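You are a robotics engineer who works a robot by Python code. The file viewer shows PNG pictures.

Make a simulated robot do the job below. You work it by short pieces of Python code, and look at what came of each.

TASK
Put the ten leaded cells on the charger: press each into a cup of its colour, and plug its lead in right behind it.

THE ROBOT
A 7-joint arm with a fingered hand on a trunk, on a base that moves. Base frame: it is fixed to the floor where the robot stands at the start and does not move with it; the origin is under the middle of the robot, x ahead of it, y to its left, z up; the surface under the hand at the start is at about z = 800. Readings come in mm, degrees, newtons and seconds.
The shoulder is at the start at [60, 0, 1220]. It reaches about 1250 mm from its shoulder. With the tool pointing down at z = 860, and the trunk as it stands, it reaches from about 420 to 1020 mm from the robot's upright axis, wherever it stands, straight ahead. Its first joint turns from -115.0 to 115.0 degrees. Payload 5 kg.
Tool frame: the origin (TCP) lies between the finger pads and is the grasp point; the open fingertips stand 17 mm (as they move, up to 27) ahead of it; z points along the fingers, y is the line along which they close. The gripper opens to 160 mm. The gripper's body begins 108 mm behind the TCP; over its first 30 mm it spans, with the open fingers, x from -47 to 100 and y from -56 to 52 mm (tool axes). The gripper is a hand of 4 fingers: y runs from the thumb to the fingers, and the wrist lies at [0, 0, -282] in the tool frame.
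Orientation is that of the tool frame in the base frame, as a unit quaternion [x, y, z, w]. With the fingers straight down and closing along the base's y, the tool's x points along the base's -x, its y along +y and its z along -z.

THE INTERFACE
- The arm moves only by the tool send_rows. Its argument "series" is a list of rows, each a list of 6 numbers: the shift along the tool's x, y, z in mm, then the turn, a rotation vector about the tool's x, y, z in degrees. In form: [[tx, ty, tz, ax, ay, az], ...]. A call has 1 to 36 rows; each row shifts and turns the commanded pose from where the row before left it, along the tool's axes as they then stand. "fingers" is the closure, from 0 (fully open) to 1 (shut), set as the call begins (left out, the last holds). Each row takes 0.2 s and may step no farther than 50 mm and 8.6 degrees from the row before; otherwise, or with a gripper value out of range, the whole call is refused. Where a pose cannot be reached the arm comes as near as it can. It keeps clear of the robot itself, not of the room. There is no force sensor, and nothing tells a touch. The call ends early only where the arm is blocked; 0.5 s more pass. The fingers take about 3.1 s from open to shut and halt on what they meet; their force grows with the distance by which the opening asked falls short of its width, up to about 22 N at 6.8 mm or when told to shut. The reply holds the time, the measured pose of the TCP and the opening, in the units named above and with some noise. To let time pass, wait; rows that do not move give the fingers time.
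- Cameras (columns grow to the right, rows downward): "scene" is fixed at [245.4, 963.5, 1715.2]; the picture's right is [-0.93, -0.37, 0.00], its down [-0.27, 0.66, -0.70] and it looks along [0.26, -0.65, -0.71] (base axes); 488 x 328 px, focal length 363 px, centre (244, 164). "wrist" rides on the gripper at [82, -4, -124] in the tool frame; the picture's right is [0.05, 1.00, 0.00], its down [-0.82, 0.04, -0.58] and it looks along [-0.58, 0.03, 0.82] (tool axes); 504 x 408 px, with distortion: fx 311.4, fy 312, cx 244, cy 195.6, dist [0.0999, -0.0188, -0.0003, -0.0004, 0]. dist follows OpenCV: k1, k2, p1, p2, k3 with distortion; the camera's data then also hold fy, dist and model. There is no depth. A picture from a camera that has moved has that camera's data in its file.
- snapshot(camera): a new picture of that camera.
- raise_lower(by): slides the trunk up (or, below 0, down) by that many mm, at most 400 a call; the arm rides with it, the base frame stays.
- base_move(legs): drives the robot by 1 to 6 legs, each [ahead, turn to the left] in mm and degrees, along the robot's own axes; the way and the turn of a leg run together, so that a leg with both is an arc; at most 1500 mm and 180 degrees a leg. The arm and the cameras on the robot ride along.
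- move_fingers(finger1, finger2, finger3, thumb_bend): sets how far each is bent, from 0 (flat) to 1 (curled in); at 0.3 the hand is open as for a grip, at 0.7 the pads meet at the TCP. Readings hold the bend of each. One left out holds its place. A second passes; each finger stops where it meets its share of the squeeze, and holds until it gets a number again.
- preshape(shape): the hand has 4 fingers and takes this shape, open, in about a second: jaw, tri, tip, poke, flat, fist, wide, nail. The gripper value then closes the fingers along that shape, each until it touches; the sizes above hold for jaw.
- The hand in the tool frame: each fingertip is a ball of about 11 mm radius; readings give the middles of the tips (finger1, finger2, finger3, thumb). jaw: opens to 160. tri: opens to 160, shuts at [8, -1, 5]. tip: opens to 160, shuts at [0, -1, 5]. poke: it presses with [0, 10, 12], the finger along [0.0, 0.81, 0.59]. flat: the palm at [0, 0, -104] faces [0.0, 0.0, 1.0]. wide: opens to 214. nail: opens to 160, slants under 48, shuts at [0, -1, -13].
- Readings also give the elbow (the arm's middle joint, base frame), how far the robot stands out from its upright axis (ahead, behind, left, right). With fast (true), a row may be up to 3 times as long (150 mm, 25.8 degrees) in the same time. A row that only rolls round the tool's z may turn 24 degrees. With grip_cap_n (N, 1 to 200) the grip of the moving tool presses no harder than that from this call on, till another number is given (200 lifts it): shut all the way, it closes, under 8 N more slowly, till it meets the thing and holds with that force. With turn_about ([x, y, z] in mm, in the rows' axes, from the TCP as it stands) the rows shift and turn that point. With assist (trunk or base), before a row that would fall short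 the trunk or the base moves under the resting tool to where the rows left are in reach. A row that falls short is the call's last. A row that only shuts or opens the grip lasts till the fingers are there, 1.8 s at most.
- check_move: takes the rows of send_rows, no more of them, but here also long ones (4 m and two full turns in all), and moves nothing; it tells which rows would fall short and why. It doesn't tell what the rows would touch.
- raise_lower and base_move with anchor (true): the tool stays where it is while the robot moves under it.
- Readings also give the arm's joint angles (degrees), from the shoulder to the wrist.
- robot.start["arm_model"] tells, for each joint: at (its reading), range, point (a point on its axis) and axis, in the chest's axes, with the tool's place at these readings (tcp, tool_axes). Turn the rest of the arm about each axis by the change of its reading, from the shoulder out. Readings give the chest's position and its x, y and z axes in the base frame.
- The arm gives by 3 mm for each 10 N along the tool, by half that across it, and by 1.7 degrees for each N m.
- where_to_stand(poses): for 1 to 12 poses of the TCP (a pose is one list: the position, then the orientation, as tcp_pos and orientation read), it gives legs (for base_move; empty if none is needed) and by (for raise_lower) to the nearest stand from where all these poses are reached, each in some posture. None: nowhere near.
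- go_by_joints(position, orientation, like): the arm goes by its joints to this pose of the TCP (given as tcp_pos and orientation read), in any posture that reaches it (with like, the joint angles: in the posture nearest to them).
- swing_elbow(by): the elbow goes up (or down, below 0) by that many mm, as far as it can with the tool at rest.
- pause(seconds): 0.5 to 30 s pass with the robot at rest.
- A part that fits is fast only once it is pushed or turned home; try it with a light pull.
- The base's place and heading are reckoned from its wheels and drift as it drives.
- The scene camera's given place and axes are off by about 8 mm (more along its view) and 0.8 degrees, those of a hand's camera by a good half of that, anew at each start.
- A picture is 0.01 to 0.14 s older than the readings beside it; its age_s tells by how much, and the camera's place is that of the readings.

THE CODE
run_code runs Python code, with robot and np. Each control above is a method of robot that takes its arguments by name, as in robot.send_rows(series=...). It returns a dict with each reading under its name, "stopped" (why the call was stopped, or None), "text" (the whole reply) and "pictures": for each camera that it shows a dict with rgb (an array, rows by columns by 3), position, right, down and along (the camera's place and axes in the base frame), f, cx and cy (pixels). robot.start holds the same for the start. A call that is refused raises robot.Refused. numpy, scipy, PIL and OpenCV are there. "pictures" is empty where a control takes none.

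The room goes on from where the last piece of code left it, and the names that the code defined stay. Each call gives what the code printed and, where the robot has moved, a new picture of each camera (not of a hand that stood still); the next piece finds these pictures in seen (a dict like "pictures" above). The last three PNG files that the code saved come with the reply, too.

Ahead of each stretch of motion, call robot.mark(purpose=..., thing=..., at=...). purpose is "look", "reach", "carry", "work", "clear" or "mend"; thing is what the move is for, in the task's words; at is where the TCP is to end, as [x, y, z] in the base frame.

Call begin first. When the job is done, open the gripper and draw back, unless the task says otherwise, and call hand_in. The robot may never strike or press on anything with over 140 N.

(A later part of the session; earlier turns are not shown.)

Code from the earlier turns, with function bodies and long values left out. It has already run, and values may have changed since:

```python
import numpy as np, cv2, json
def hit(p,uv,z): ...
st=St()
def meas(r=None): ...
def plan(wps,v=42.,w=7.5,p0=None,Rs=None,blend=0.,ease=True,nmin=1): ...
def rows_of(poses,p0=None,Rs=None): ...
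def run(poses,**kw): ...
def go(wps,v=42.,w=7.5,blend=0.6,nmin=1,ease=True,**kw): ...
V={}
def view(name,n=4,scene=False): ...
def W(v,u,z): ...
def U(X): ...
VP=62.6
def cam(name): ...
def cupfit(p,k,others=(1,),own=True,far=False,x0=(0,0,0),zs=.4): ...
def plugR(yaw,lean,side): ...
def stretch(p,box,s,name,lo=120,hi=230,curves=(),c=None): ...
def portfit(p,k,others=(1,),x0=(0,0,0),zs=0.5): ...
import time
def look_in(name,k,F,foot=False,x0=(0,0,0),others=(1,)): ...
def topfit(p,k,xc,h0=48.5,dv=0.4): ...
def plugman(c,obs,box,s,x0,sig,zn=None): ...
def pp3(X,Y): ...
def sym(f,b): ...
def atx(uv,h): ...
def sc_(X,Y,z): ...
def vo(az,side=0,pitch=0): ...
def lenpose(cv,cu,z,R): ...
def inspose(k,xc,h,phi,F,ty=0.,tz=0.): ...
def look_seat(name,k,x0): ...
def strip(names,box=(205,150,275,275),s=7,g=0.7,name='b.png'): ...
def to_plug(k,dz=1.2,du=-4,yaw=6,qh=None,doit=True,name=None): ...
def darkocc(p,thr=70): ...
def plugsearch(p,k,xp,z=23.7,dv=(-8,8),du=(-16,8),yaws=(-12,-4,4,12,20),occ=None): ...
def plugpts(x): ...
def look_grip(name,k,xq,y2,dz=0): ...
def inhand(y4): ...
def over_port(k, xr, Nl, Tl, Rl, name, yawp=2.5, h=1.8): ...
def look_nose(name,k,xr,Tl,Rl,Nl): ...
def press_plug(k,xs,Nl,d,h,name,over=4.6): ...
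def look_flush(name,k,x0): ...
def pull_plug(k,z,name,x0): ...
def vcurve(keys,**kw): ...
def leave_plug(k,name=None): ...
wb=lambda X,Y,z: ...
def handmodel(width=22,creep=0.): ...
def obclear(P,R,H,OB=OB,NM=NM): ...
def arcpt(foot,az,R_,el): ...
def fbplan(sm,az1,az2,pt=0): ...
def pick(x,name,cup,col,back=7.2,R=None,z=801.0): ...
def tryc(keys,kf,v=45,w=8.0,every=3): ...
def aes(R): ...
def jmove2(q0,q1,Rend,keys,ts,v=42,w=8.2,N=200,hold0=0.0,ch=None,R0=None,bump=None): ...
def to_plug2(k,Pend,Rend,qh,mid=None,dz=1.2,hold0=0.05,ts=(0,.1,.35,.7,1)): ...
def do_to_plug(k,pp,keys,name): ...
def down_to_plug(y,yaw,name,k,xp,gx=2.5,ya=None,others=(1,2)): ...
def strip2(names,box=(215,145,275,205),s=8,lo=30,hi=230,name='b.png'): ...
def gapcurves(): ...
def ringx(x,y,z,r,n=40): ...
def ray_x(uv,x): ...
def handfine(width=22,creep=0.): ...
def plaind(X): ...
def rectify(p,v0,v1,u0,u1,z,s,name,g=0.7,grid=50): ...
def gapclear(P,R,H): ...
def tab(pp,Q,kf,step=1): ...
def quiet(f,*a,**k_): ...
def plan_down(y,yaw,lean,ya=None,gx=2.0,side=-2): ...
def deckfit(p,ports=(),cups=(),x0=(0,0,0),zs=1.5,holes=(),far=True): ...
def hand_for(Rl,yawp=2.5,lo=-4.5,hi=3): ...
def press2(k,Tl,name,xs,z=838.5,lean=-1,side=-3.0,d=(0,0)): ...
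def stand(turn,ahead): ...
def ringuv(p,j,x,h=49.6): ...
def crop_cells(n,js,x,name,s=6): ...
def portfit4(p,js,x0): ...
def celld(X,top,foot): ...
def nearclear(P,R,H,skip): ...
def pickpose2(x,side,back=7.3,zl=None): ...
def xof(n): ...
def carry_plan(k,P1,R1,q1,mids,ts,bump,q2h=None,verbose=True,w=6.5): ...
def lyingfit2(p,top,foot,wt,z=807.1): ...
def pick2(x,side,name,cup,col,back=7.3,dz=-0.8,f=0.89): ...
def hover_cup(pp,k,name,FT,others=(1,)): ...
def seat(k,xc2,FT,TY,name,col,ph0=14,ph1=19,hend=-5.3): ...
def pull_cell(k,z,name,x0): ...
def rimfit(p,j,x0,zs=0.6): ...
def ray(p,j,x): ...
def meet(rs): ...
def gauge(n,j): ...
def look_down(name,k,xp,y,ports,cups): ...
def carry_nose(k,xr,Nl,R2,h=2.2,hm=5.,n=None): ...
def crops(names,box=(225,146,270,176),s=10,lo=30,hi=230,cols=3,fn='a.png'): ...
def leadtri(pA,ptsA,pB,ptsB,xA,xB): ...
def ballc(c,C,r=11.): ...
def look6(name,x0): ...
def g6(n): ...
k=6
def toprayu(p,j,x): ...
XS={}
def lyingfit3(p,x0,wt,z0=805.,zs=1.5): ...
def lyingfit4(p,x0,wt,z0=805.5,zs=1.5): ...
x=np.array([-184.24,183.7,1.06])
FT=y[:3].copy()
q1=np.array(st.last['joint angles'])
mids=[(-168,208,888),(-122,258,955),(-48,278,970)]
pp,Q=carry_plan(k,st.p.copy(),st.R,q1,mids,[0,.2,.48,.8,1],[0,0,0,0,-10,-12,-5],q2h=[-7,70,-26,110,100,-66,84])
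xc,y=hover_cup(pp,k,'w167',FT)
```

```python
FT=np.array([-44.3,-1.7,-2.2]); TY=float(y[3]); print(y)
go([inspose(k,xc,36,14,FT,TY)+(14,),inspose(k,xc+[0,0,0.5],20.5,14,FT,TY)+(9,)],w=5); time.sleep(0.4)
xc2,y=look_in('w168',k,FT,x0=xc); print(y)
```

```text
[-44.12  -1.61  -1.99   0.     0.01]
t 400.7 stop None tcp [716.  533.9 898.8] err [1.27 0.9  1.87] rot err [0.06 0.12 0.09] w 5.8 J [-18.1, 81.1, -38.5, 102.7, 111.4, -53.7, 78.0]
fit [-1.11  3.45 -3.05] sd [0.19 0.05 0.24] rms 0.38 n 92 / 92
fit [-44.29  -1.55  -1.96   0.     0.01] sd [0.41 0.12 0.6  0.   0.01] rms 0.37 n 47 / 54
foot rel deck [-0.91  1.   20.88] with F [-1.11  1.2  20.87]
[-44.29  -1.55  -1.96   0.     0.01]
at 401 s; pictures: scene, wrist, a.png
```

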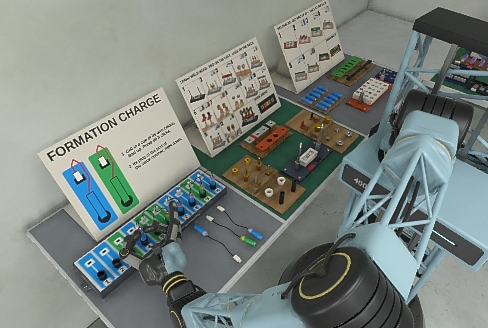

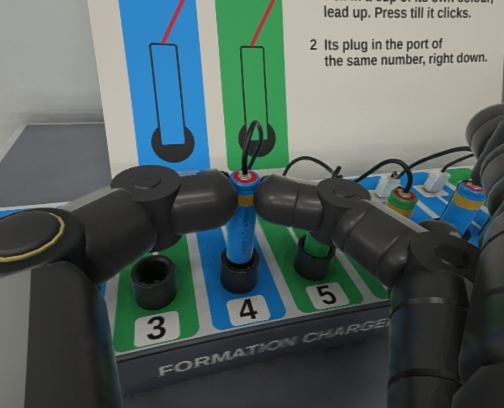

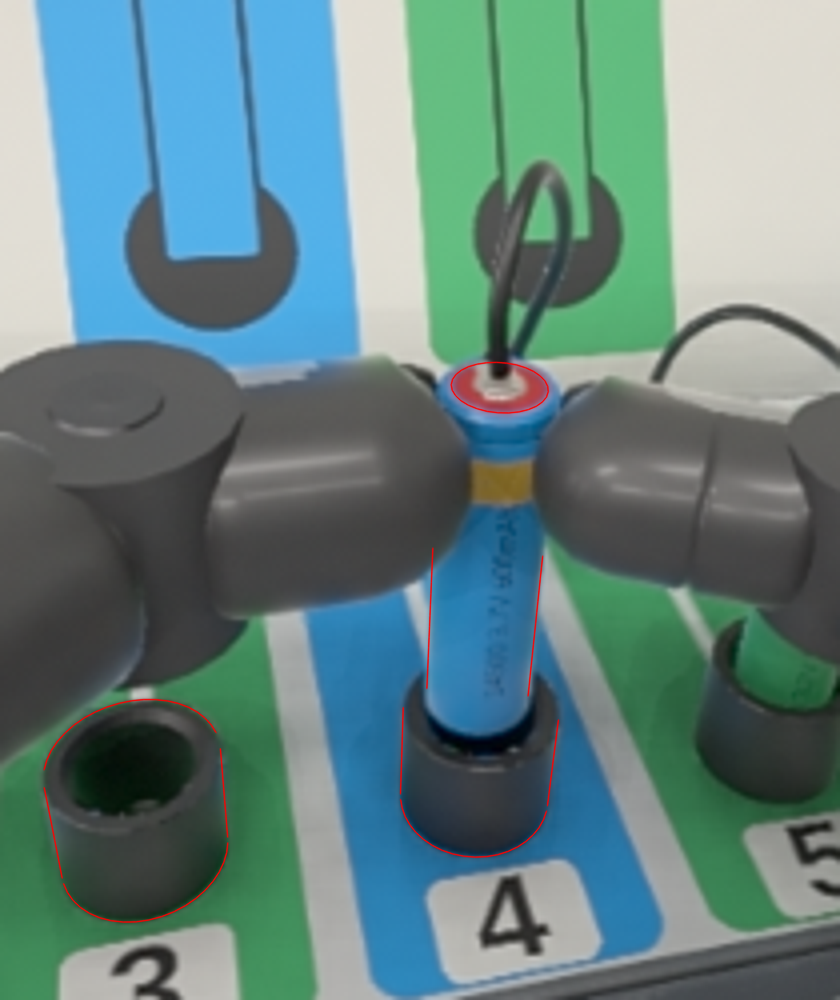

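```python
def seat(k,xc2,FT,TY,name,col,ph0=14,ph1=19,hend=-5.3):
    run([inspose(k,xc2,h,ph,FT,TY) for h,ph in ((19.5,ph0),(17.3,ph0),(13,ph0+1),(8.8,ph1))])
    e0=meas()[0][2]-st.p[2]; assert e0<4.6,e0
    Pe,Re=inspose(k,xc2,hend,ph1,FT,TY)
    robot.mark(purpose='work',thing='press the %s cell into cup %d'%(col,10-k),at=[float(v) for v in Pe])
    run([(st.p.copy(),st.R)]*3+plan([(Pe,Re)],v=2.9,ease=False),fingers=1.0,grip_cap_n=25); time.sleep(0.4)
    xs=look_seat(name,k,xc2+[0,0,-4]); print(U(st.p)); return xs
for n in ('w138','w139','w140','w145','w146','w148','w149'):
    x_=quiet(cupfit,V[n],5,others=(),zs=1.5,x0=np.array([-1,2.5,-2.5-(4 if n in('w139','w148') else 0)]))[0]; print(n,V[n]['cmd'][0][2].round(2),x_.round(2),'true',(V[n]['cmd'][0][2]-x_[2]).round(2),'meas',V[n]['meas'][0][2])
FT=np.array([-44.3,-1.6,-2.1])
xc2=np.array([-1.35,3.7,-3.05])
xs=seat(k,xc2,FT,TY,'w169','blue'); print(xs,gauge('w169',0))
```

```text
w138 898.46 [-0.11  2.02 -3.61] true 902.06 meas 900.5
w139 871.55 [-0.48  2.42 -7.17] true 878.72 meas 878.8
w140 879.2 [ 0.91  1.74 -2.56] true 881.76 meas 879.7
w145 877.85 [ 0.12  1.95 -2.12] true 879.96 meas 878.6
w146 878.9 [ 0.12  1.65 -2.77] true 881.67 meas 880.6
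w148 871.85 [-1.23  2.07 -6.74] true 878.59 meas 878.6
w149 877.65 [ 0.87  1.64 -2.8 ] true 880.45 meas 878.8
t 402.0 stop None tcp [714.6 533.5 888. ] err [-0.42  1.63  3.14] rot err [-0.19 -0.    0.22] w 5.6 J [-15.5, 81.6, -36.7, 98.1, 117.4, -57.8, 72.4]
t 403.9 stop None tcp [714.8 532.4 877.5] err [-0.22  0.53  6.74] rot err [-0.09  0.26  0.22] w 3.2 J [-15.2, 82.8, -36.2, 97.1, 117.6, -58.2, 72.8]
fit [-0.72  3.67 -7.03] sd [0.61 0.25 0.75] rms 0.5 n 34 / 36
fit [ 0.   -0.14 48.76] sd [0.38 0.17 0.26] rms 0.18 n 32 / 32
fit [ 0.11  0.2  50.44] sd [0.4  0.33 0.27] rms 0.27 n 31 / 32
top vs neighbour -1.6728223038234233 [[30.3, 95.6, 4.5], [0.2, 12.4, -10.9], [-29.6, 95.0, 3.9], [0.5, -16.3, -14.4]]
[  0.17 277.67 870.76]
[-0.72  3.67 -7.03] (np.float64(204.8), np.float64(271.56), np.float64(66.76))
at 404 s; pictures: scene, wrist, a.png
```

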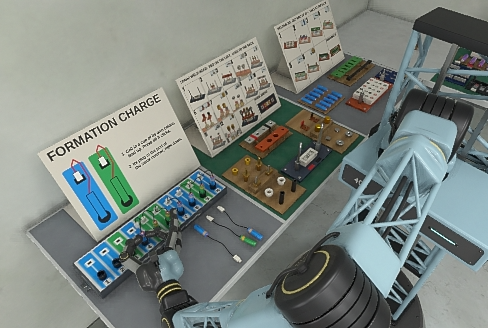

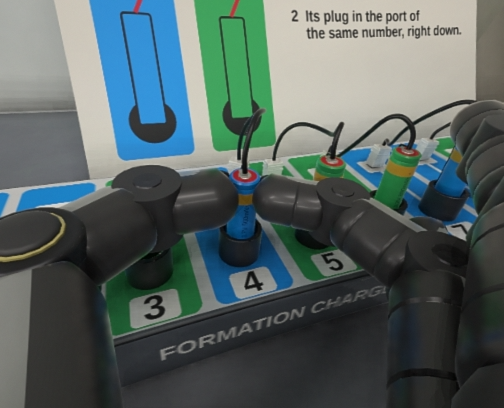

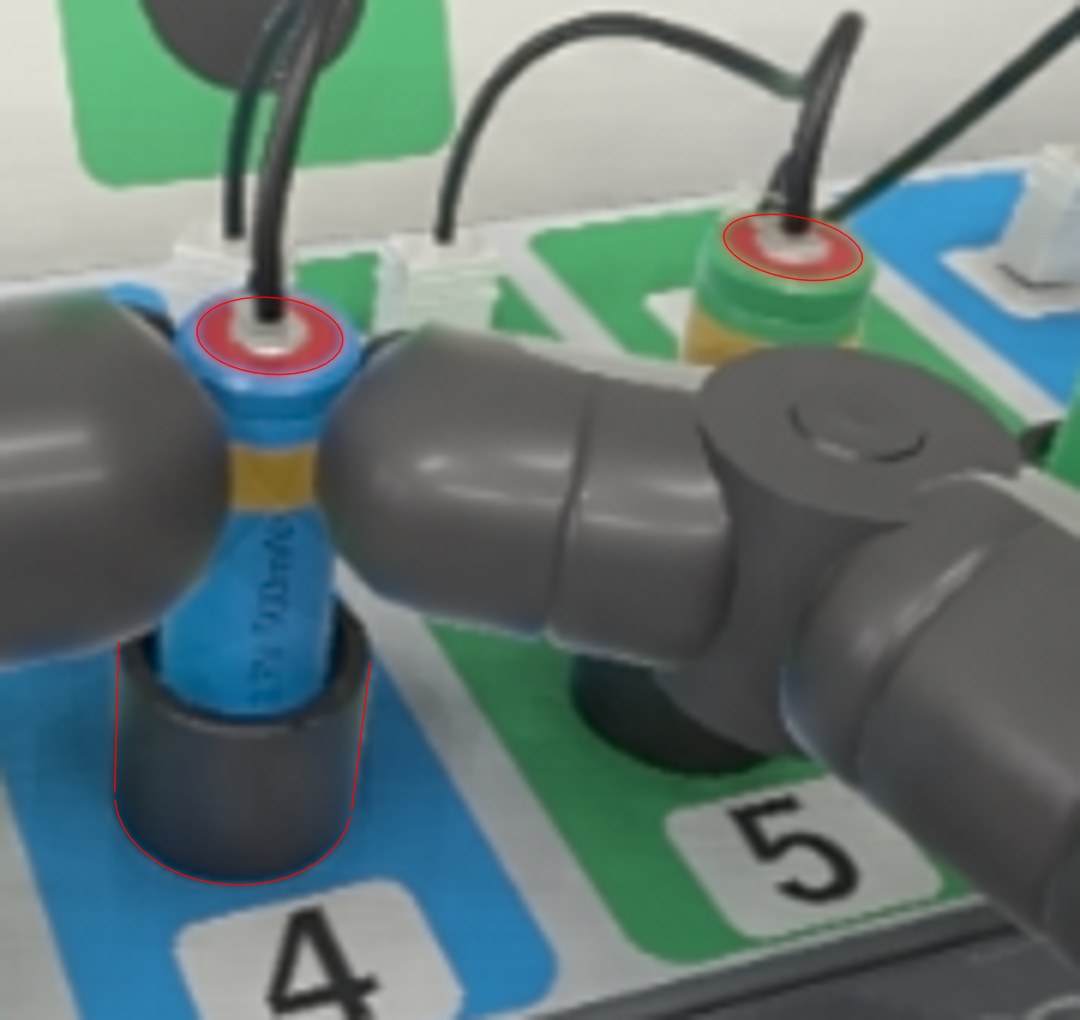

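```python
xs2=pull_cell(k,876.4,'w170',xc2+[0,0,1]); print(xs2,gauge('w169',0),gauge('w170',0),gauge('w148',0),gauge('w149',0))
for n,kk in (('w148',5),('w149',5),('w169',6),('w170',6)):
    x_=quiet(cupfit,V[n],kk,others=(),zs=1.0,x0=np.array([-1,2.5+(kk-5),-2.5-(4 if n in('w169','w148') else 0)]))[0]
    print(n,x_.round(2),quiet(topfit,V[n],kk,x_)[0].round(2),quiet(topfit,V[n],kk-1,x_)[0].round(2))
    if kk==6:
        r1=toprayu(V[n],5,x_)
        for m in ('w159','w160','w164','w153','w158'): print('   ',m,meet([r1,toprayu(V[m],5,XS[m])]))
        r1=toprayu(V[n],4,x_); print('   cell 6',meet([r1,toprayu(V['w164'],4,XS['w164'])]))
    else:
        r1=toprayu(V[n],4,x_); print('   cell 6 before',meet([r1,toprayu(V['w160'],4,XS['w160'])]))
```

```text
t 405.0 stop None tcp [716.6 532.7 877.9] err [1.58 0.83 1.5 ] rot err [ 0.06 -0.05  0.12] w 3.2 J [-15.3, 82.4, -36.2, 97.5, 117.4, -58.0, 72.9]
fit [-0.74  3.81 -2.91] sd [0.71 0.29 0.88] rms 0.46 n 35 / 36
fit [-0.05 -0.24 50.23] sd [0.38 0.17 0.26] rms 0.21 n 32 / 32
fit [ 0.11  0.08 50.24] sd [0.4  0.33 0.28] rms 0.31 n 32 / 32
top vs neighbour -0.011625781080816466 [[30.3, 95.6, 4.5], [0.2, 12.4, -10.9], [-29.6, 95.0, 3.9], [0.5, -16.3, -14.4]]
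hand rose 0.39999999999997726
[-0.74  3.81 -2.91] (np.float64(204.8), np.float64(271.56), np.float64(66.76)) (np.float64(204.89), np.float64(273.87), np.float64(68.97)) (np.float64(207.26), np.float64(275.92), np.float64(68.66)) (np.float64(207.41), np.float64(274.82), np.float64(67.41))
w148 [-1.29  2.09 -6.67] [ 0.47  0.15 49.62] [ 0.11  1.68 50.84]
   cell 6 before (array([ 1.34,  0.57, 49.95]), [0.11, 0.11])
w149 [ 0.79  1.67 -2.69] [ 0.1  -0.05 50.1 ] [ 0.02  1.03 51.41]
   cell 6 before (array([ 0.4 ,  0.82, 51.22]), [0.11, 0.11])
w169 [-1.14  3.87 -6.49] [ 0.05 -0.19 48.48] [ 0.16  0.3  50.14]
    w159 (array([ 0.81, -0.28, 49.67]), [0.03, 0.03])
    w160 (array([ 0.81, -0.28, 49.67]), [0.03, 0.03])
    w164 (array([ 0.67, -0.19, 49.73]), [0.07, 0.07])
    w153 (array([ 1.17, -0.6 , 49.44]), [0.06, 0.06])
    w158 (array([ 1.26, -0.66, 49.37]), [0.05, 0.05])
   cell 6 (array([ 0.46,  0.03, 49.42]), [0.19, 0.19])
w170 [-0.58  3.75 -3.13] [-0.06 -0.23 50.34] [ 0.13 -0.01 50.32]
    w159 (array([ 0.59, -0.33, 50.04]), [0.04, 0.04])
    w160 (array([ 0.54, -0.33, 50.05]), [0.01, 0.01])
    w164 (array([ 0.39, -0.24, 50.12]), [0.02, 0.02])
    w153 (array([ 1.06, -0.7 , 49.72]), [0.04, 0.04])
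    w158 (array([ 1.13, -0.77, 49.68]), [0.03, 0.03])
   cell 6 (array([ 0.05,  0.13, 49.9 ]), [0.07, 0.07])
at 406 s; pictures: scene, wrist, a.png
```

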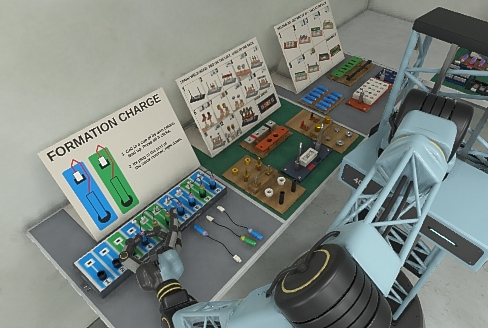

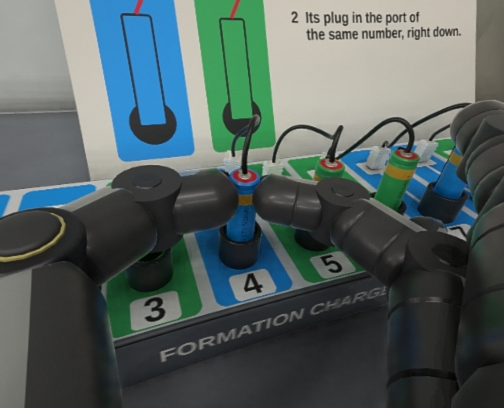

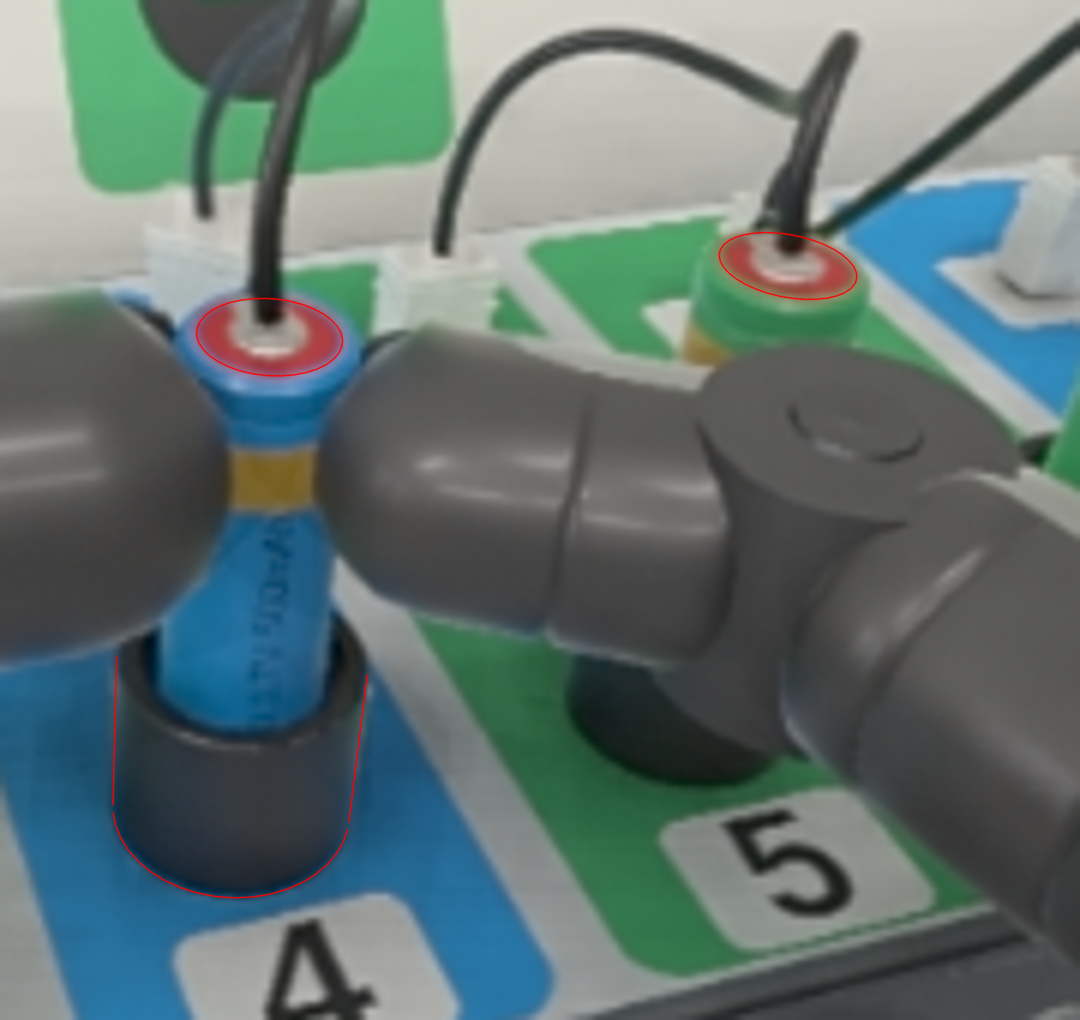

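```python
rowsl=[]
for n,p in V.items():
    if 'cmd' not in p: continue
    P,R=p['cmd']; a=U(P)
    if abs(R[2,0]-1)<0.02 and abs(a[0])<6 and P[2]<886:
        kk=int(round(a[1]/46))
        z0=P[2]-p['meas'][0][2]
        try:
            x_=quiet(cupfit,p,kk,others=(),zs=1.0,x0=np.array([-0.5,1.5,z0-0.5]))[0]
            t1=quiet(topfit,p,kk,x_)[0]; t0=quiet(topfit,p,kk-1,x_)[0] if kk>0 else np.zeros(3)
            print(n,'cup',10-kk,'cmd %.1f meas %.1f'%(P[2],p['meas'][0][2]),'x',x_.round(1),'top',t1.round(1),'nb',t0.round(1),'w',p['width'],gauge(n,0))
        except Exception as ex: print(n,ex)
```

```text
w18 cup 10 cmd 883.0 meas 883.6 x [ 1.7  1.  -1.8] top [ 0.  -0.4 58.2] nb [0. 0. 0.] w 6.2 (np.float64(203.48), np.float64(279.44), np.float64(75.96))
w19 cup 10 cmd 875.0 meas 877.0 x [ 1.4  1.  -3. ] top [ 0.4 -0.3 51.8] nb [0. 0. 0.] w 4.5 (np.float64(202.62), np.float64(270.93), np.float64(68.32))
w20 cup 10 cmd 872.0 meas 874.2 x [ 1.2  1.1 -3.1] top [ 0.4 -0.2 49.1] nb [0. 0. 0.] w 4.5 (np.float64(202.64), np.float64(267.27), np.float64(64.63))
w21 cup 10 cmd 869.6 meas 873.1 x [ 0.8  1.3 -4.6] top [ 0.7 -0.4 48.5] nb [0. 0. 0.] w 4.5 (np.float64(202.32), np.float64(266.89), np.float64(64.57))
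w22 cup 10 cmd 874.4 meas 873.4 x [ 1.3  1.2 -0.3] top [ 0.3 -0.4 48.8] nb [0. 0. 0.] w 4.2 (np.float64(202.52), np.float64(266.8), np.float64(64.28))
w23 cup 10 cmd 873.4 meas 873.9 x [ 1.2  1.3 -1.4] top [ 0.4 -0.6 48.9] nb [0. 0. 0.] w 23.9 (np.float64(202.42), np.float64(267.15), np.float64(64.73))
w50 cup 9 cmd 872.4 meas 874.9 x [ 2.8  1.6 -4.2] top [ 0.3  0.1 50.3] nb [ 0.2 -0.7 49.7] w 3.4 (np.float64(200.02), np.float64(284.04), np.float64(84.03))
w51 cup 9 cmd 869.9 meas 873.6 x [ 3.4  1.7 -5.4] top [ 0.3 -0.  50.6] nb [ 0.1 -0.8 50. ] w 3.5 (np.float64(200.97), np.float64(281.51), np.float64(80.54))
w52 cup 9 cmd 867.9 meas 873.4 x [ 3.2  1.6 -6.7] top [ 0.3 -0.  50.5] nb [ 0.1 -0.8 49.8] w 2.5 (np.float64(200.74), np.float64(280.81), np.float64(80.07))
w53 cup 9 cmd 874.4 meas 873.7 x [ 3.8  1.5 -1. ] top [ 0.2 -0.1 51. ] nb [ 0.1 -1.1 49.9] w 2.2 (np.float64(200.7), np.float64(281.02), np.float64(80.32))
w54 cup 9 cmd 873.2 meas 873.5 x [ 1.2  2.6 -1.9] top [ 0.5 -0.4 50.3] nb [ 0.2 -0.6 49.3] w 22.6 (np.float64(199.22), np.float64(275.29), np.float64(76.07))
w76 cup 8 cmd 871.9 meas 875.8 x [-0.2  1.5 -5.4] top [ 0.2  0.6 49.3] nb [ 0.5  0.1 50.3] w 3.2 (np.float64(205.53), np.float64(273.51), np.float64(67.98))
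w77 cup 8 cmd 877.6 meas 876.0 x [-0.1  1.7  0.5] top [ 0.3  0.4 48.9] nb [ 0.5  0.  49.9] w 3.1 (np.float64(205.57), np.float64(272.96), np.float64(67.39))
w96 cup 7 cmd 871.9 meas 876.0 x [-0.6  2.2 -4.9] top [ 0.4 -0.  49.3] nb [ 0.2  0.1 49.1] w 3.1 (np.float64(205.07), np.float64(278.51), np.float64(73.43))
w97 cup 7 cmd 877.6 meas 876.2 x [-0.3  2.1  0.4] top [ 0.2  0.  49.3] nb [ 0.2  0.2 49.1] w 3.1 (np.float64(205.33), np.float64(278.55), np.float64(73.21))
w119 cup 6 cmd 871.8 meas 876.7 x [-0.5  1.8 -5.3] top [ 0.1 -0.4 50.1] nb [ 0.1  0.  50.1] w 3.9 (np.float64(202.6), np.float64(272.15), np.float64(69.55))
w120 cup 6 cmd 878.2 meas 878.5 x [-0.7  1.8 -0.8] top [ 0.  -0.3 52. ] nb [ 0.   0.2 49.8] w 3.9 (np.float64(202.79), np.float64(274.93), np.float64(72.14))
w122 cup 6 cmd 870.3 meas 876.2 x [-0.2  2.2 -6.4] top [ 0.1  1.  50.2] nb [ 0.2  0.2 50. ] w 3.9 (np.float64(202.66), np.float64(272.68), np.float64(70.03))
w123 cup 6 cmd 877.7 meas 876.5 x [-0.1  2.4  0.9] top [ 0.1  0.8 50. ] nb [ 0.1 -0.1 49.6] w 3.5 (np.float64(202.83), np.float64(272.52), np.float64(69.69))
w139 cup 5 cmd 871.5 meas 878.8 x [ 0.2  2.1 -8. ] top [ 0.2  0.1 49.8] nb [ 0.   1.4 51.4] w 2.4 (np.float64(207.4), np.float64(274.76), np.float64(67.36))
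w140 cup 5 cmd 879.2 meas 879.7 x [-0.1  2.2 -1.3] top [ 0.2  0.2 50.8] nb [ 0.1  1.2 50.8] w 2.3 (np.float64(207.57), np.float64(276.55), np.float64(68.97))
w141 cup 5 cmd 877.2 meas 879.9 x [-0.7  2.4 -3.4] top [ 0.3  0.1 51.2] nb [ 0.1  1.3 50.7] w 2.3 (np.float64(207.5), np.float64(277.49), np.float64(69.98))
w142 cup 5 cmd 881.0 meas 883.4 x [ 0.7  1.7 -3.2] top [ 0.1  0.3 53.9] nb [-0.   0.9 51.4] w 2.3 (np.float64(207.55), np.float64(279.88), np.float64(72.34))
w143 cup 5 cmd 871.8 meas 878.6 x [-1.1  2.5 -7.4] top [ 0.6  0.  50.1] nb [-0.   1.5 51.1] w 2.1 (np.float64(207.39), np.float64(276.51), np.float64(69.12))
w144 cup 5 cmd 869.8 meas 878.4 x [-1.   2.3 -9.2] top [ 0.5  0.2 49.9] nb [ 0.   1.6 51.1] w 2.1 (np.float64(207.37), np.float64(276.0), np.float64(68.64))
w145 cup 5 cmd 877.8 meas 878.6 x [-0.4  2.2 -1.4] top [ 0.3  0.1 49.7] nb [ 0.   1.3 50.9] w 2.3 (np.float64(207.57), np.float64(275.53), np.float64(67.96))
w146 cup 5 cmd 878.9 meas 880.6 x [-0.1  1.7 -2.5] top [ 0.3  0.2 51.6] nb [ 0.1  1.1 51.1] w 2.0 (np.float64(207.41), np.float64(277.63), np.float64(70.22))
w147 cup 5 cmd 878.9 meas 880.6 x [-0.1  1.7 -2.5] top [ 0.3  0.2 51.6] nb [ 0.1  1.1 51.1] w 2.0 (np.float64(207.42), np.float64(277.64), np.float64(70.22))
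w148 cup 5 cmd 871.8 meas 878.6 x [-1.  2. -7.] top [ 0.4  0.2 49.8] nb [ 0.2  1.6 51. ] w 2.0 (np.float64(207.26), np.float64(275.92), np.float64(68.66))
w149 cup 5 cmd 877.6 meas 878.8 x [ 0.4  1.8 -2.1] top [ 0.1 -0.1 49.8] nb [ 0.1  1.2 51.1] w 2.0 (np.float64(207.41), np.float64(274.82), np.float64(67.41))
w169 cup 4 cmd 870.8 meas 877.5 x [-0.5  3.6 -7.3] top [-0.  -0.1 48.9] nb [ 0.1  0.1 50.5] w 3.2 (np.float64(204.8), np.float64(271.56), np.float64(66.76))
w170 cup 4 cmd 876.4 meas 877.9 x [-0.7  3.8 -2.9] top [-0.  -0.2 50.2] nb [ 0.1  0.1 50.2] w 3.2 (np.float64(204.89), np.float64(273.87), np.float64(68.97))
at 406 s; pictures: none, as the robot has not moved
```

```python
Pe,Re=inspose(k,xc2,-5.6,19,FT,TY)
robot.mark(purpose='work',thing='press the blue cell home again in cup 4',at=[float(v) for v in Pe])
run(plan([(Pe,Re)],v=2.4,ease=False)); time.sleep(0.4)
xs3=look_seat('w171',k,xc2+[0,0,-4]); print(gauge('w171',0))
xs2=pull_cell(k,875.0,'w172',xc2+[0,0,1]); print(gauge('w172',0))
strip2(['w169','w170','w171','w172'],box=(222,155,346,280),s=4,lo=0,hi=200) 
```

```text
t 407.0 stop None tcp [714.6 532.2 876.7] err [-0.42  0.33  6.24] rot err [-0.19  0.36  0.17] w 3.5 J [-15.1, 82.7, -36.1, 97.1, 117.5, -58.3, 72.9]
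fit [-0.85  3.77 -7.33] sd [0.63 0.26 0.78] rms 0.49 n 36 / 36
fit [ 0.05 -0.14 48.9 ] sd [0.38 0.17 0.26] rms 0.13 n 32 / 32
fit [ 0.09  0.18 50.45] sd [0.39 0.33 0.27] rms 0.35 n 32 / 32
top vs neighbour -1.5477223080135332 [[30.3, 95.6, 4.5], [0.2, 12.4, -10.9], [-29.6, 95.0, 3.9], [0.5, -16.3, -14.4]]
(np.float64(204.75), np.float64(271.86), np.float64(67.11))
t 407.7 stop None tcp [714.5 532.3 876.8] err [-0.52  0.43  1.8 ] rot err [-0.11  0.03  0.14] w 3.4 J [-15.1, 82.5, -36.1, 97.3, 117.4, -58.1, 72.9]
fit [-1.18  3.92 -2.24] sd [0.62 0.25 0.75] rms 0.46 n 34 / 36
fit [ 0.06 -0.18 48.46] sd [0.38 0.17 0.26] rms 0.19 n 32 / 32
fit [ 0.12  0.25 49.99] sd [0.4  0.34 0.27] rms 0.29 n 32 / 32
top vs neighbour -1.528459098361168 [[30.3, 95.6, 4.5], [0.2, 12.4, -10.9], [-29.6, 95.0, 3.9], [0.5, -16.3, -14.4]]
hand rose 0.09999999999990905
(np.float64(204.85), np.float64(271.66), np.float64(66.82))
at 408 s; pictures: scene, wrist, a.png, b.png
```

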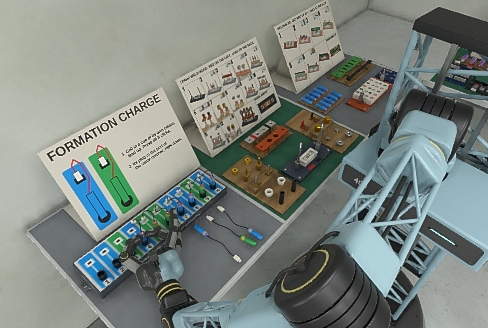

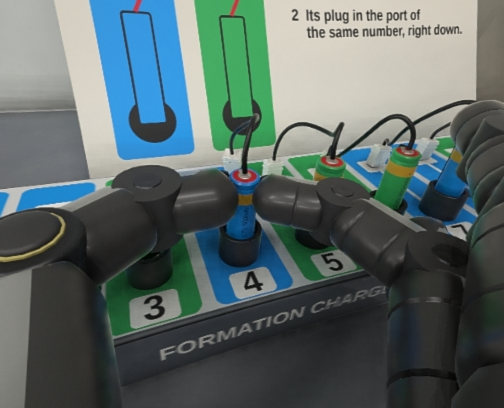

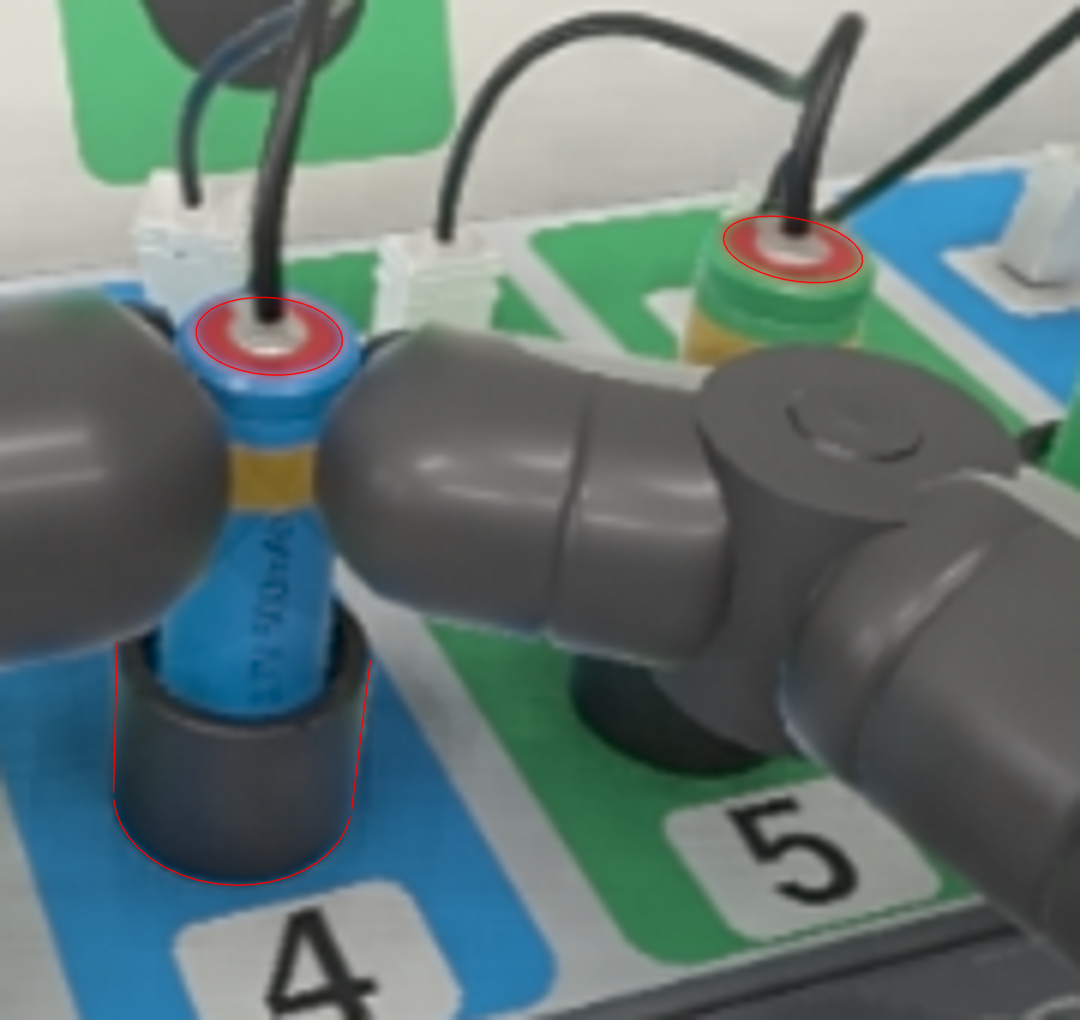

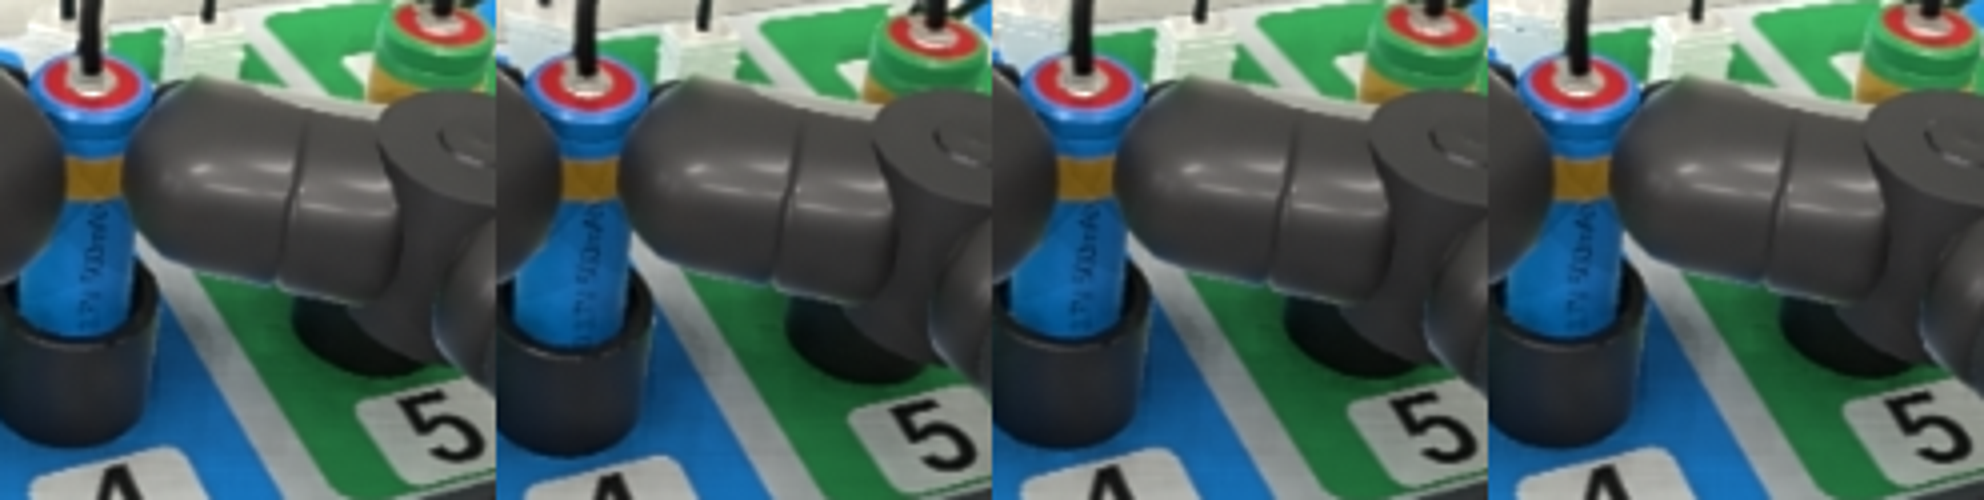

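```python
p=V['w172']; c=cam(p)
pl=U(hit(c,(231.7,153.7),858.5+xs2[2]))-xs2; print(pl-[VP,46*k,0])
for qh in ([35,45,-15,98,15,38,-62],[25,45,-25,98,25,38,-70],[15,50,-35,98,35,40,-75]):
    pp,Q,keys=to_plug2(k,W(pl[0]-1,pl[1]+3,932),plugR(2,0,-2),qh,dz=0.5)
    print(np.round(Q[::3]).astype(int).tolist(),np.abs(np.diff(Q,axis=0)).max()) 
robot.mark(purpose='clear',thing='cell in cup %d'%(10-k),at=[float(x) for x in keys[1]])
run([(keys[0],st.R)]*5,fingers=0.86,grip_cap_n=5)
xs4=look_seat('w173',k,xs2)
stretch(V['w173'],(190,120,320,200),10,'b.png',60,240)
```

```text
[  3.   -16.09 858.5 ]
28 2184 0.0 [ 35.  46. -11.  95.  15.  39. -64.] [ 45.  45.   2.  95.  -0.  38. -52.] {'sign': (81, 20), 'b2': (332, 26), 'b3': (843, 0), 'leads': (16, 26), 'cups': (29, 0), 'deck': (41, 0), 'table': (48, 0), 'posts': (419, 1)}
[[-15, 82, -36, 97, 117, -58, 73], [-16, 74, -34, 106, 110, -51, 63], [-13, 59, -33, 115, 99, -38, 47], [-9, 48, -34, 121, 87, -23, 31], [-3, 42, -34, 122, 67, -10, 22], [12, 37, -25, 120, 45, -3, 12], [26, 35, -14, 116, 30, 6, -2], [36, 37, -7, 111, 19, 16, -19], [42, 40, -1, 104, 10, 26, -35], [45, 45, 2, 96, 1, 37, -50]] 8.232175472358392
28 2035 0.0 [ 29.  47. -21.  95.  26.  41. -72.] [ 39.  45.  -6.  95.   9.  39. -60.] {'sign': (82, 20), 'b2': (332, 26), 'b3': (843, 0), 'leads': (16, 26), 'cups': (28, 0), 'deck': (41, 0), 'table': (47, 0), 'posts': (419, 1)}
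[[-15, 82, -36, 97, 117, -58, 73], [-16, 74, -34, 105, 110, -52, 63], [-13, 60, -33, 114, 100, -39, 46], [-9, 48, -33, 120, 89, -26, 28], [-4, 43, -35, 122, 75, -12, 14], [8, 39, -29, 120, 55, -2, 4], [20, 36, -21, 116, 40, 7, -11], [29, 37, -14, 111, 29, 16, -27], [35, 40, -10, 104, 20, 27, -42], [39, 45, -6, 96, 11, 37, -58]] 7.235356730975013
28 1936 0.0 [ 23.  49. -30.  95.  36.  44. -79.] [ 33.  46. -15.  95.  19.  40. -67.] {'sign': (83, 20), 'b2': (332, 26), 'b3': (843, 0), 'leads': (16, 26), 'cups': (28, 0), 'deck': (41, 0), 'table': (47, 0), 'posts': (419, 1)}
[[-15, 82, -36, 97, 117, -58, 73], [-16, 74, -34, 105, 110, -52, 63], [-14, 60, -33, 114, 101, -40, 45], [-9, 49, -33, 120, 91, -27, 26], [-4, 43, -34, 121, 81, -14, 8], [4, 40, -33, 120, 65, -1, -5], [15, 38, -27, 116, 51, 8, -20], [23, 38, -22, 111, 40, 18, -35], [29, 41, -18, 104, 30, 28, -51], [33, 46, -15, 96, 21, 39, -65]] 6.359139420411417
t 409.9 stop None tcp [714.8 532.9 878.6] err [-0.22  1.03  4.1 ] rot err [-0.01  0.13  0.09] w 22.4 J [-15.1, 82.5, -36.1, 97.3, 117.4, -58.1, 72.9]
fit [-0.98  3.87 -3.4 ] sd [0.81 0.31 0.99] rms 0.46 n 36 / 36
fit [ 0.19 -0.17 48.72] sd [0.43 0.19 0.3 ] rms 0.21 n 32 / 32
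fit [ 0.17  0.16 49.87] sd [0.42 0.36 0.29] rms 0.29 n 32 / 32
top vs neighbour -1.1464028026011377 [[29.8, 121.8, -12.2], [0.5, 21.7, -12.3], [-29.9, 123.9, -15.4], [-0.3, -24.0, -13.8]]
at 410 s; pictures: scene, wrist, a.png, b.png
```

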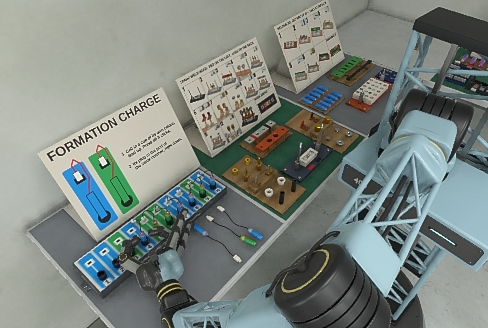

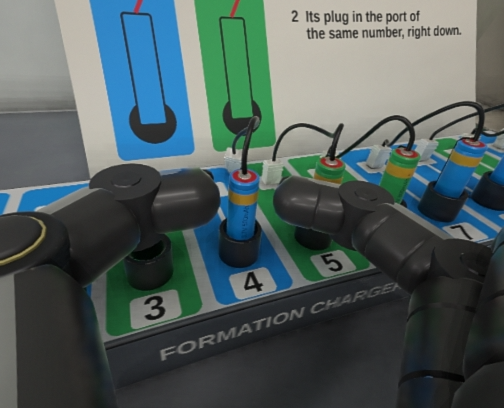

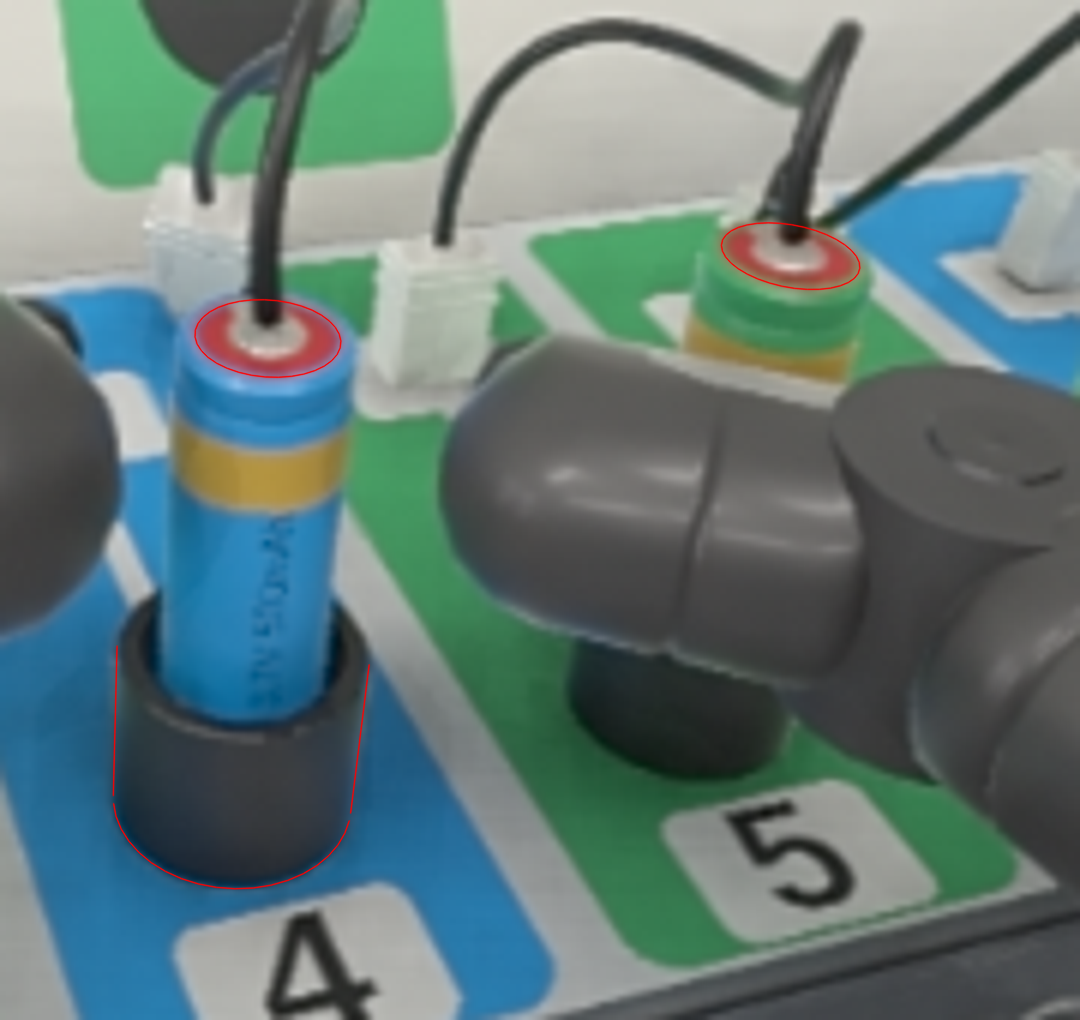

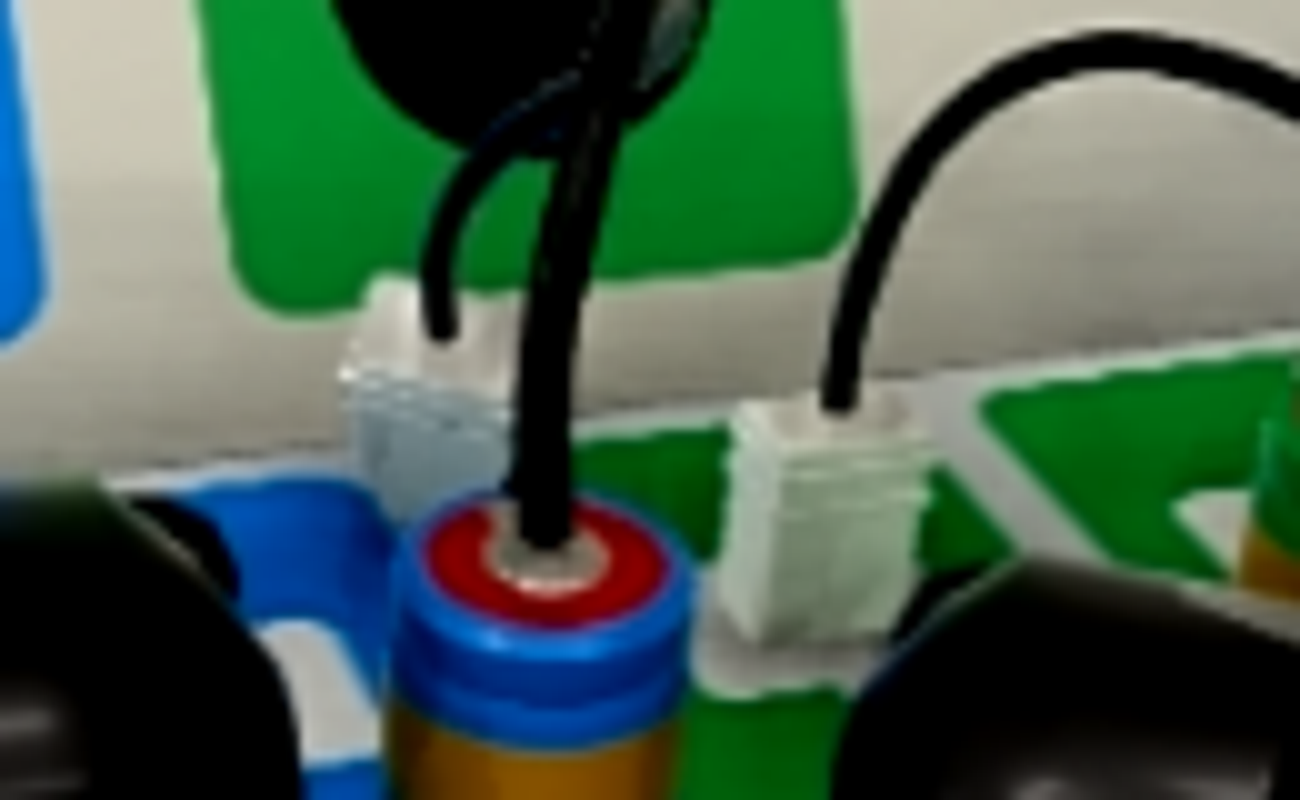

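```python
p=V['w173']; c=cam(p); pl=U(hit(c,(233.7,153.3),858.5+xs4[2]))-xs4; print(pl-[VP,46*k,0])
pp,Q,keys=to_plug2(k,W(pl[0]-1,pl[1]+3,932),plugR(-3,0,-2),[25,45,-25,98,25,38,-66],dz=0.0)
assert 'every row is in reach' in robot.check_move(series=rows_of(pp))['text']
robot.mark(purpose='reach',thing='plug of the cell in cup %d'%(10-k),at=[float(x) for x in W(U(keys[-1])[0],U(keys[-1])[1],853)])
run(pp); time.sleep(0.5)
p=view('w174',n=8,scene=True); c=cam(p)
xp,cu=portfit(p,k,(1,2,3),x0=(-1.5,3.0,-2.5),zs=1.5)
stretch(p,(130,0,460,170),4,'b.png',0,250,curves=cu,c=c)
box=(215,92,259,136); stretch(p,box,22,'a.png',60,250)
```

```text
[  4.24 -17.96 858.5 ]
27 2051 0.0 [ 29.  47. -21.  95.  26.  41. -68.] [ 39.  45.  -7.  95.  10.  39. -56.] {'sign': (76, 20), 'b2': (332, 25), 'b3': (843, 0), 'leads': (16, 25), 'cups': (29, 0), 'deck': (41, 0), 'table': (48, 0), 'posts': (419, 1)}
t 415.8 stop None tcp [772.6 496.4 935.1] err [0.32 0.72 3.1 ] rot err [-0.22 -0.05 -0.11] w 22.3 J [37.8, 45.1, -8.3, 95.3, 11.8, 38.9, -56.8]
fit [-2.18  3.41 -1.77] sd [0.12 0.17 0.3 ] rms 0.38 n 117 / 120
at 416 s; pictures: scene, wrist, b.png, a.png
```

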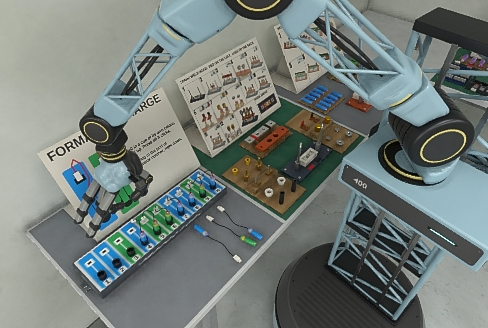

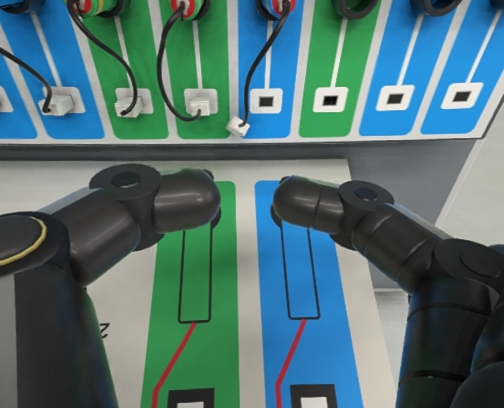

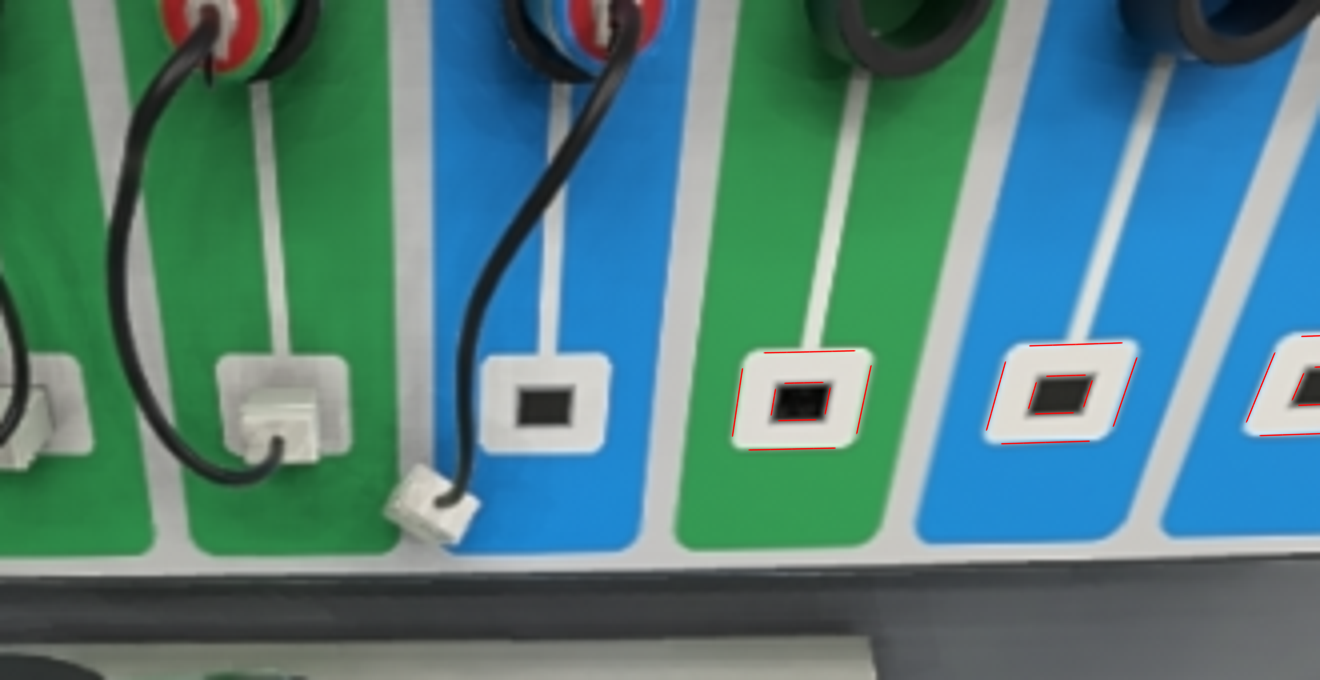

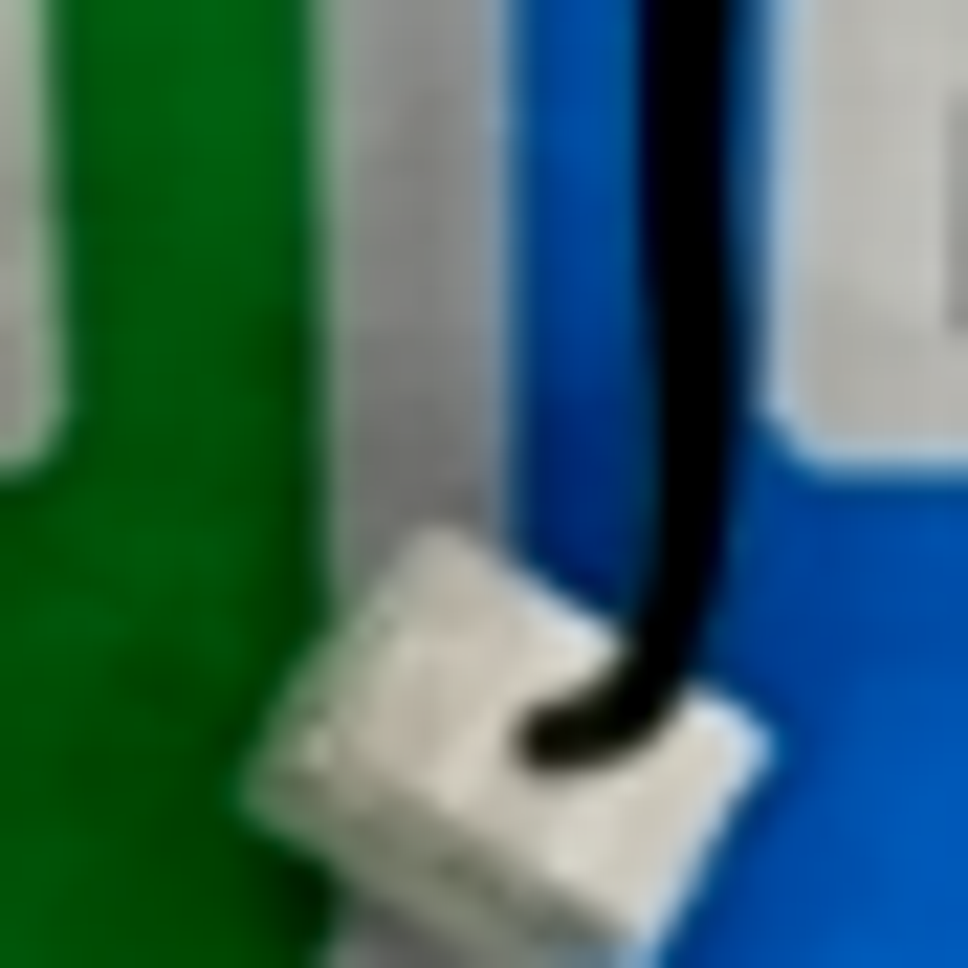

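```python
box=(216,106,260,150); stretch(p,box,22,'a.png',90,240)
```

```text
at 416 s; pictures: a.png
```

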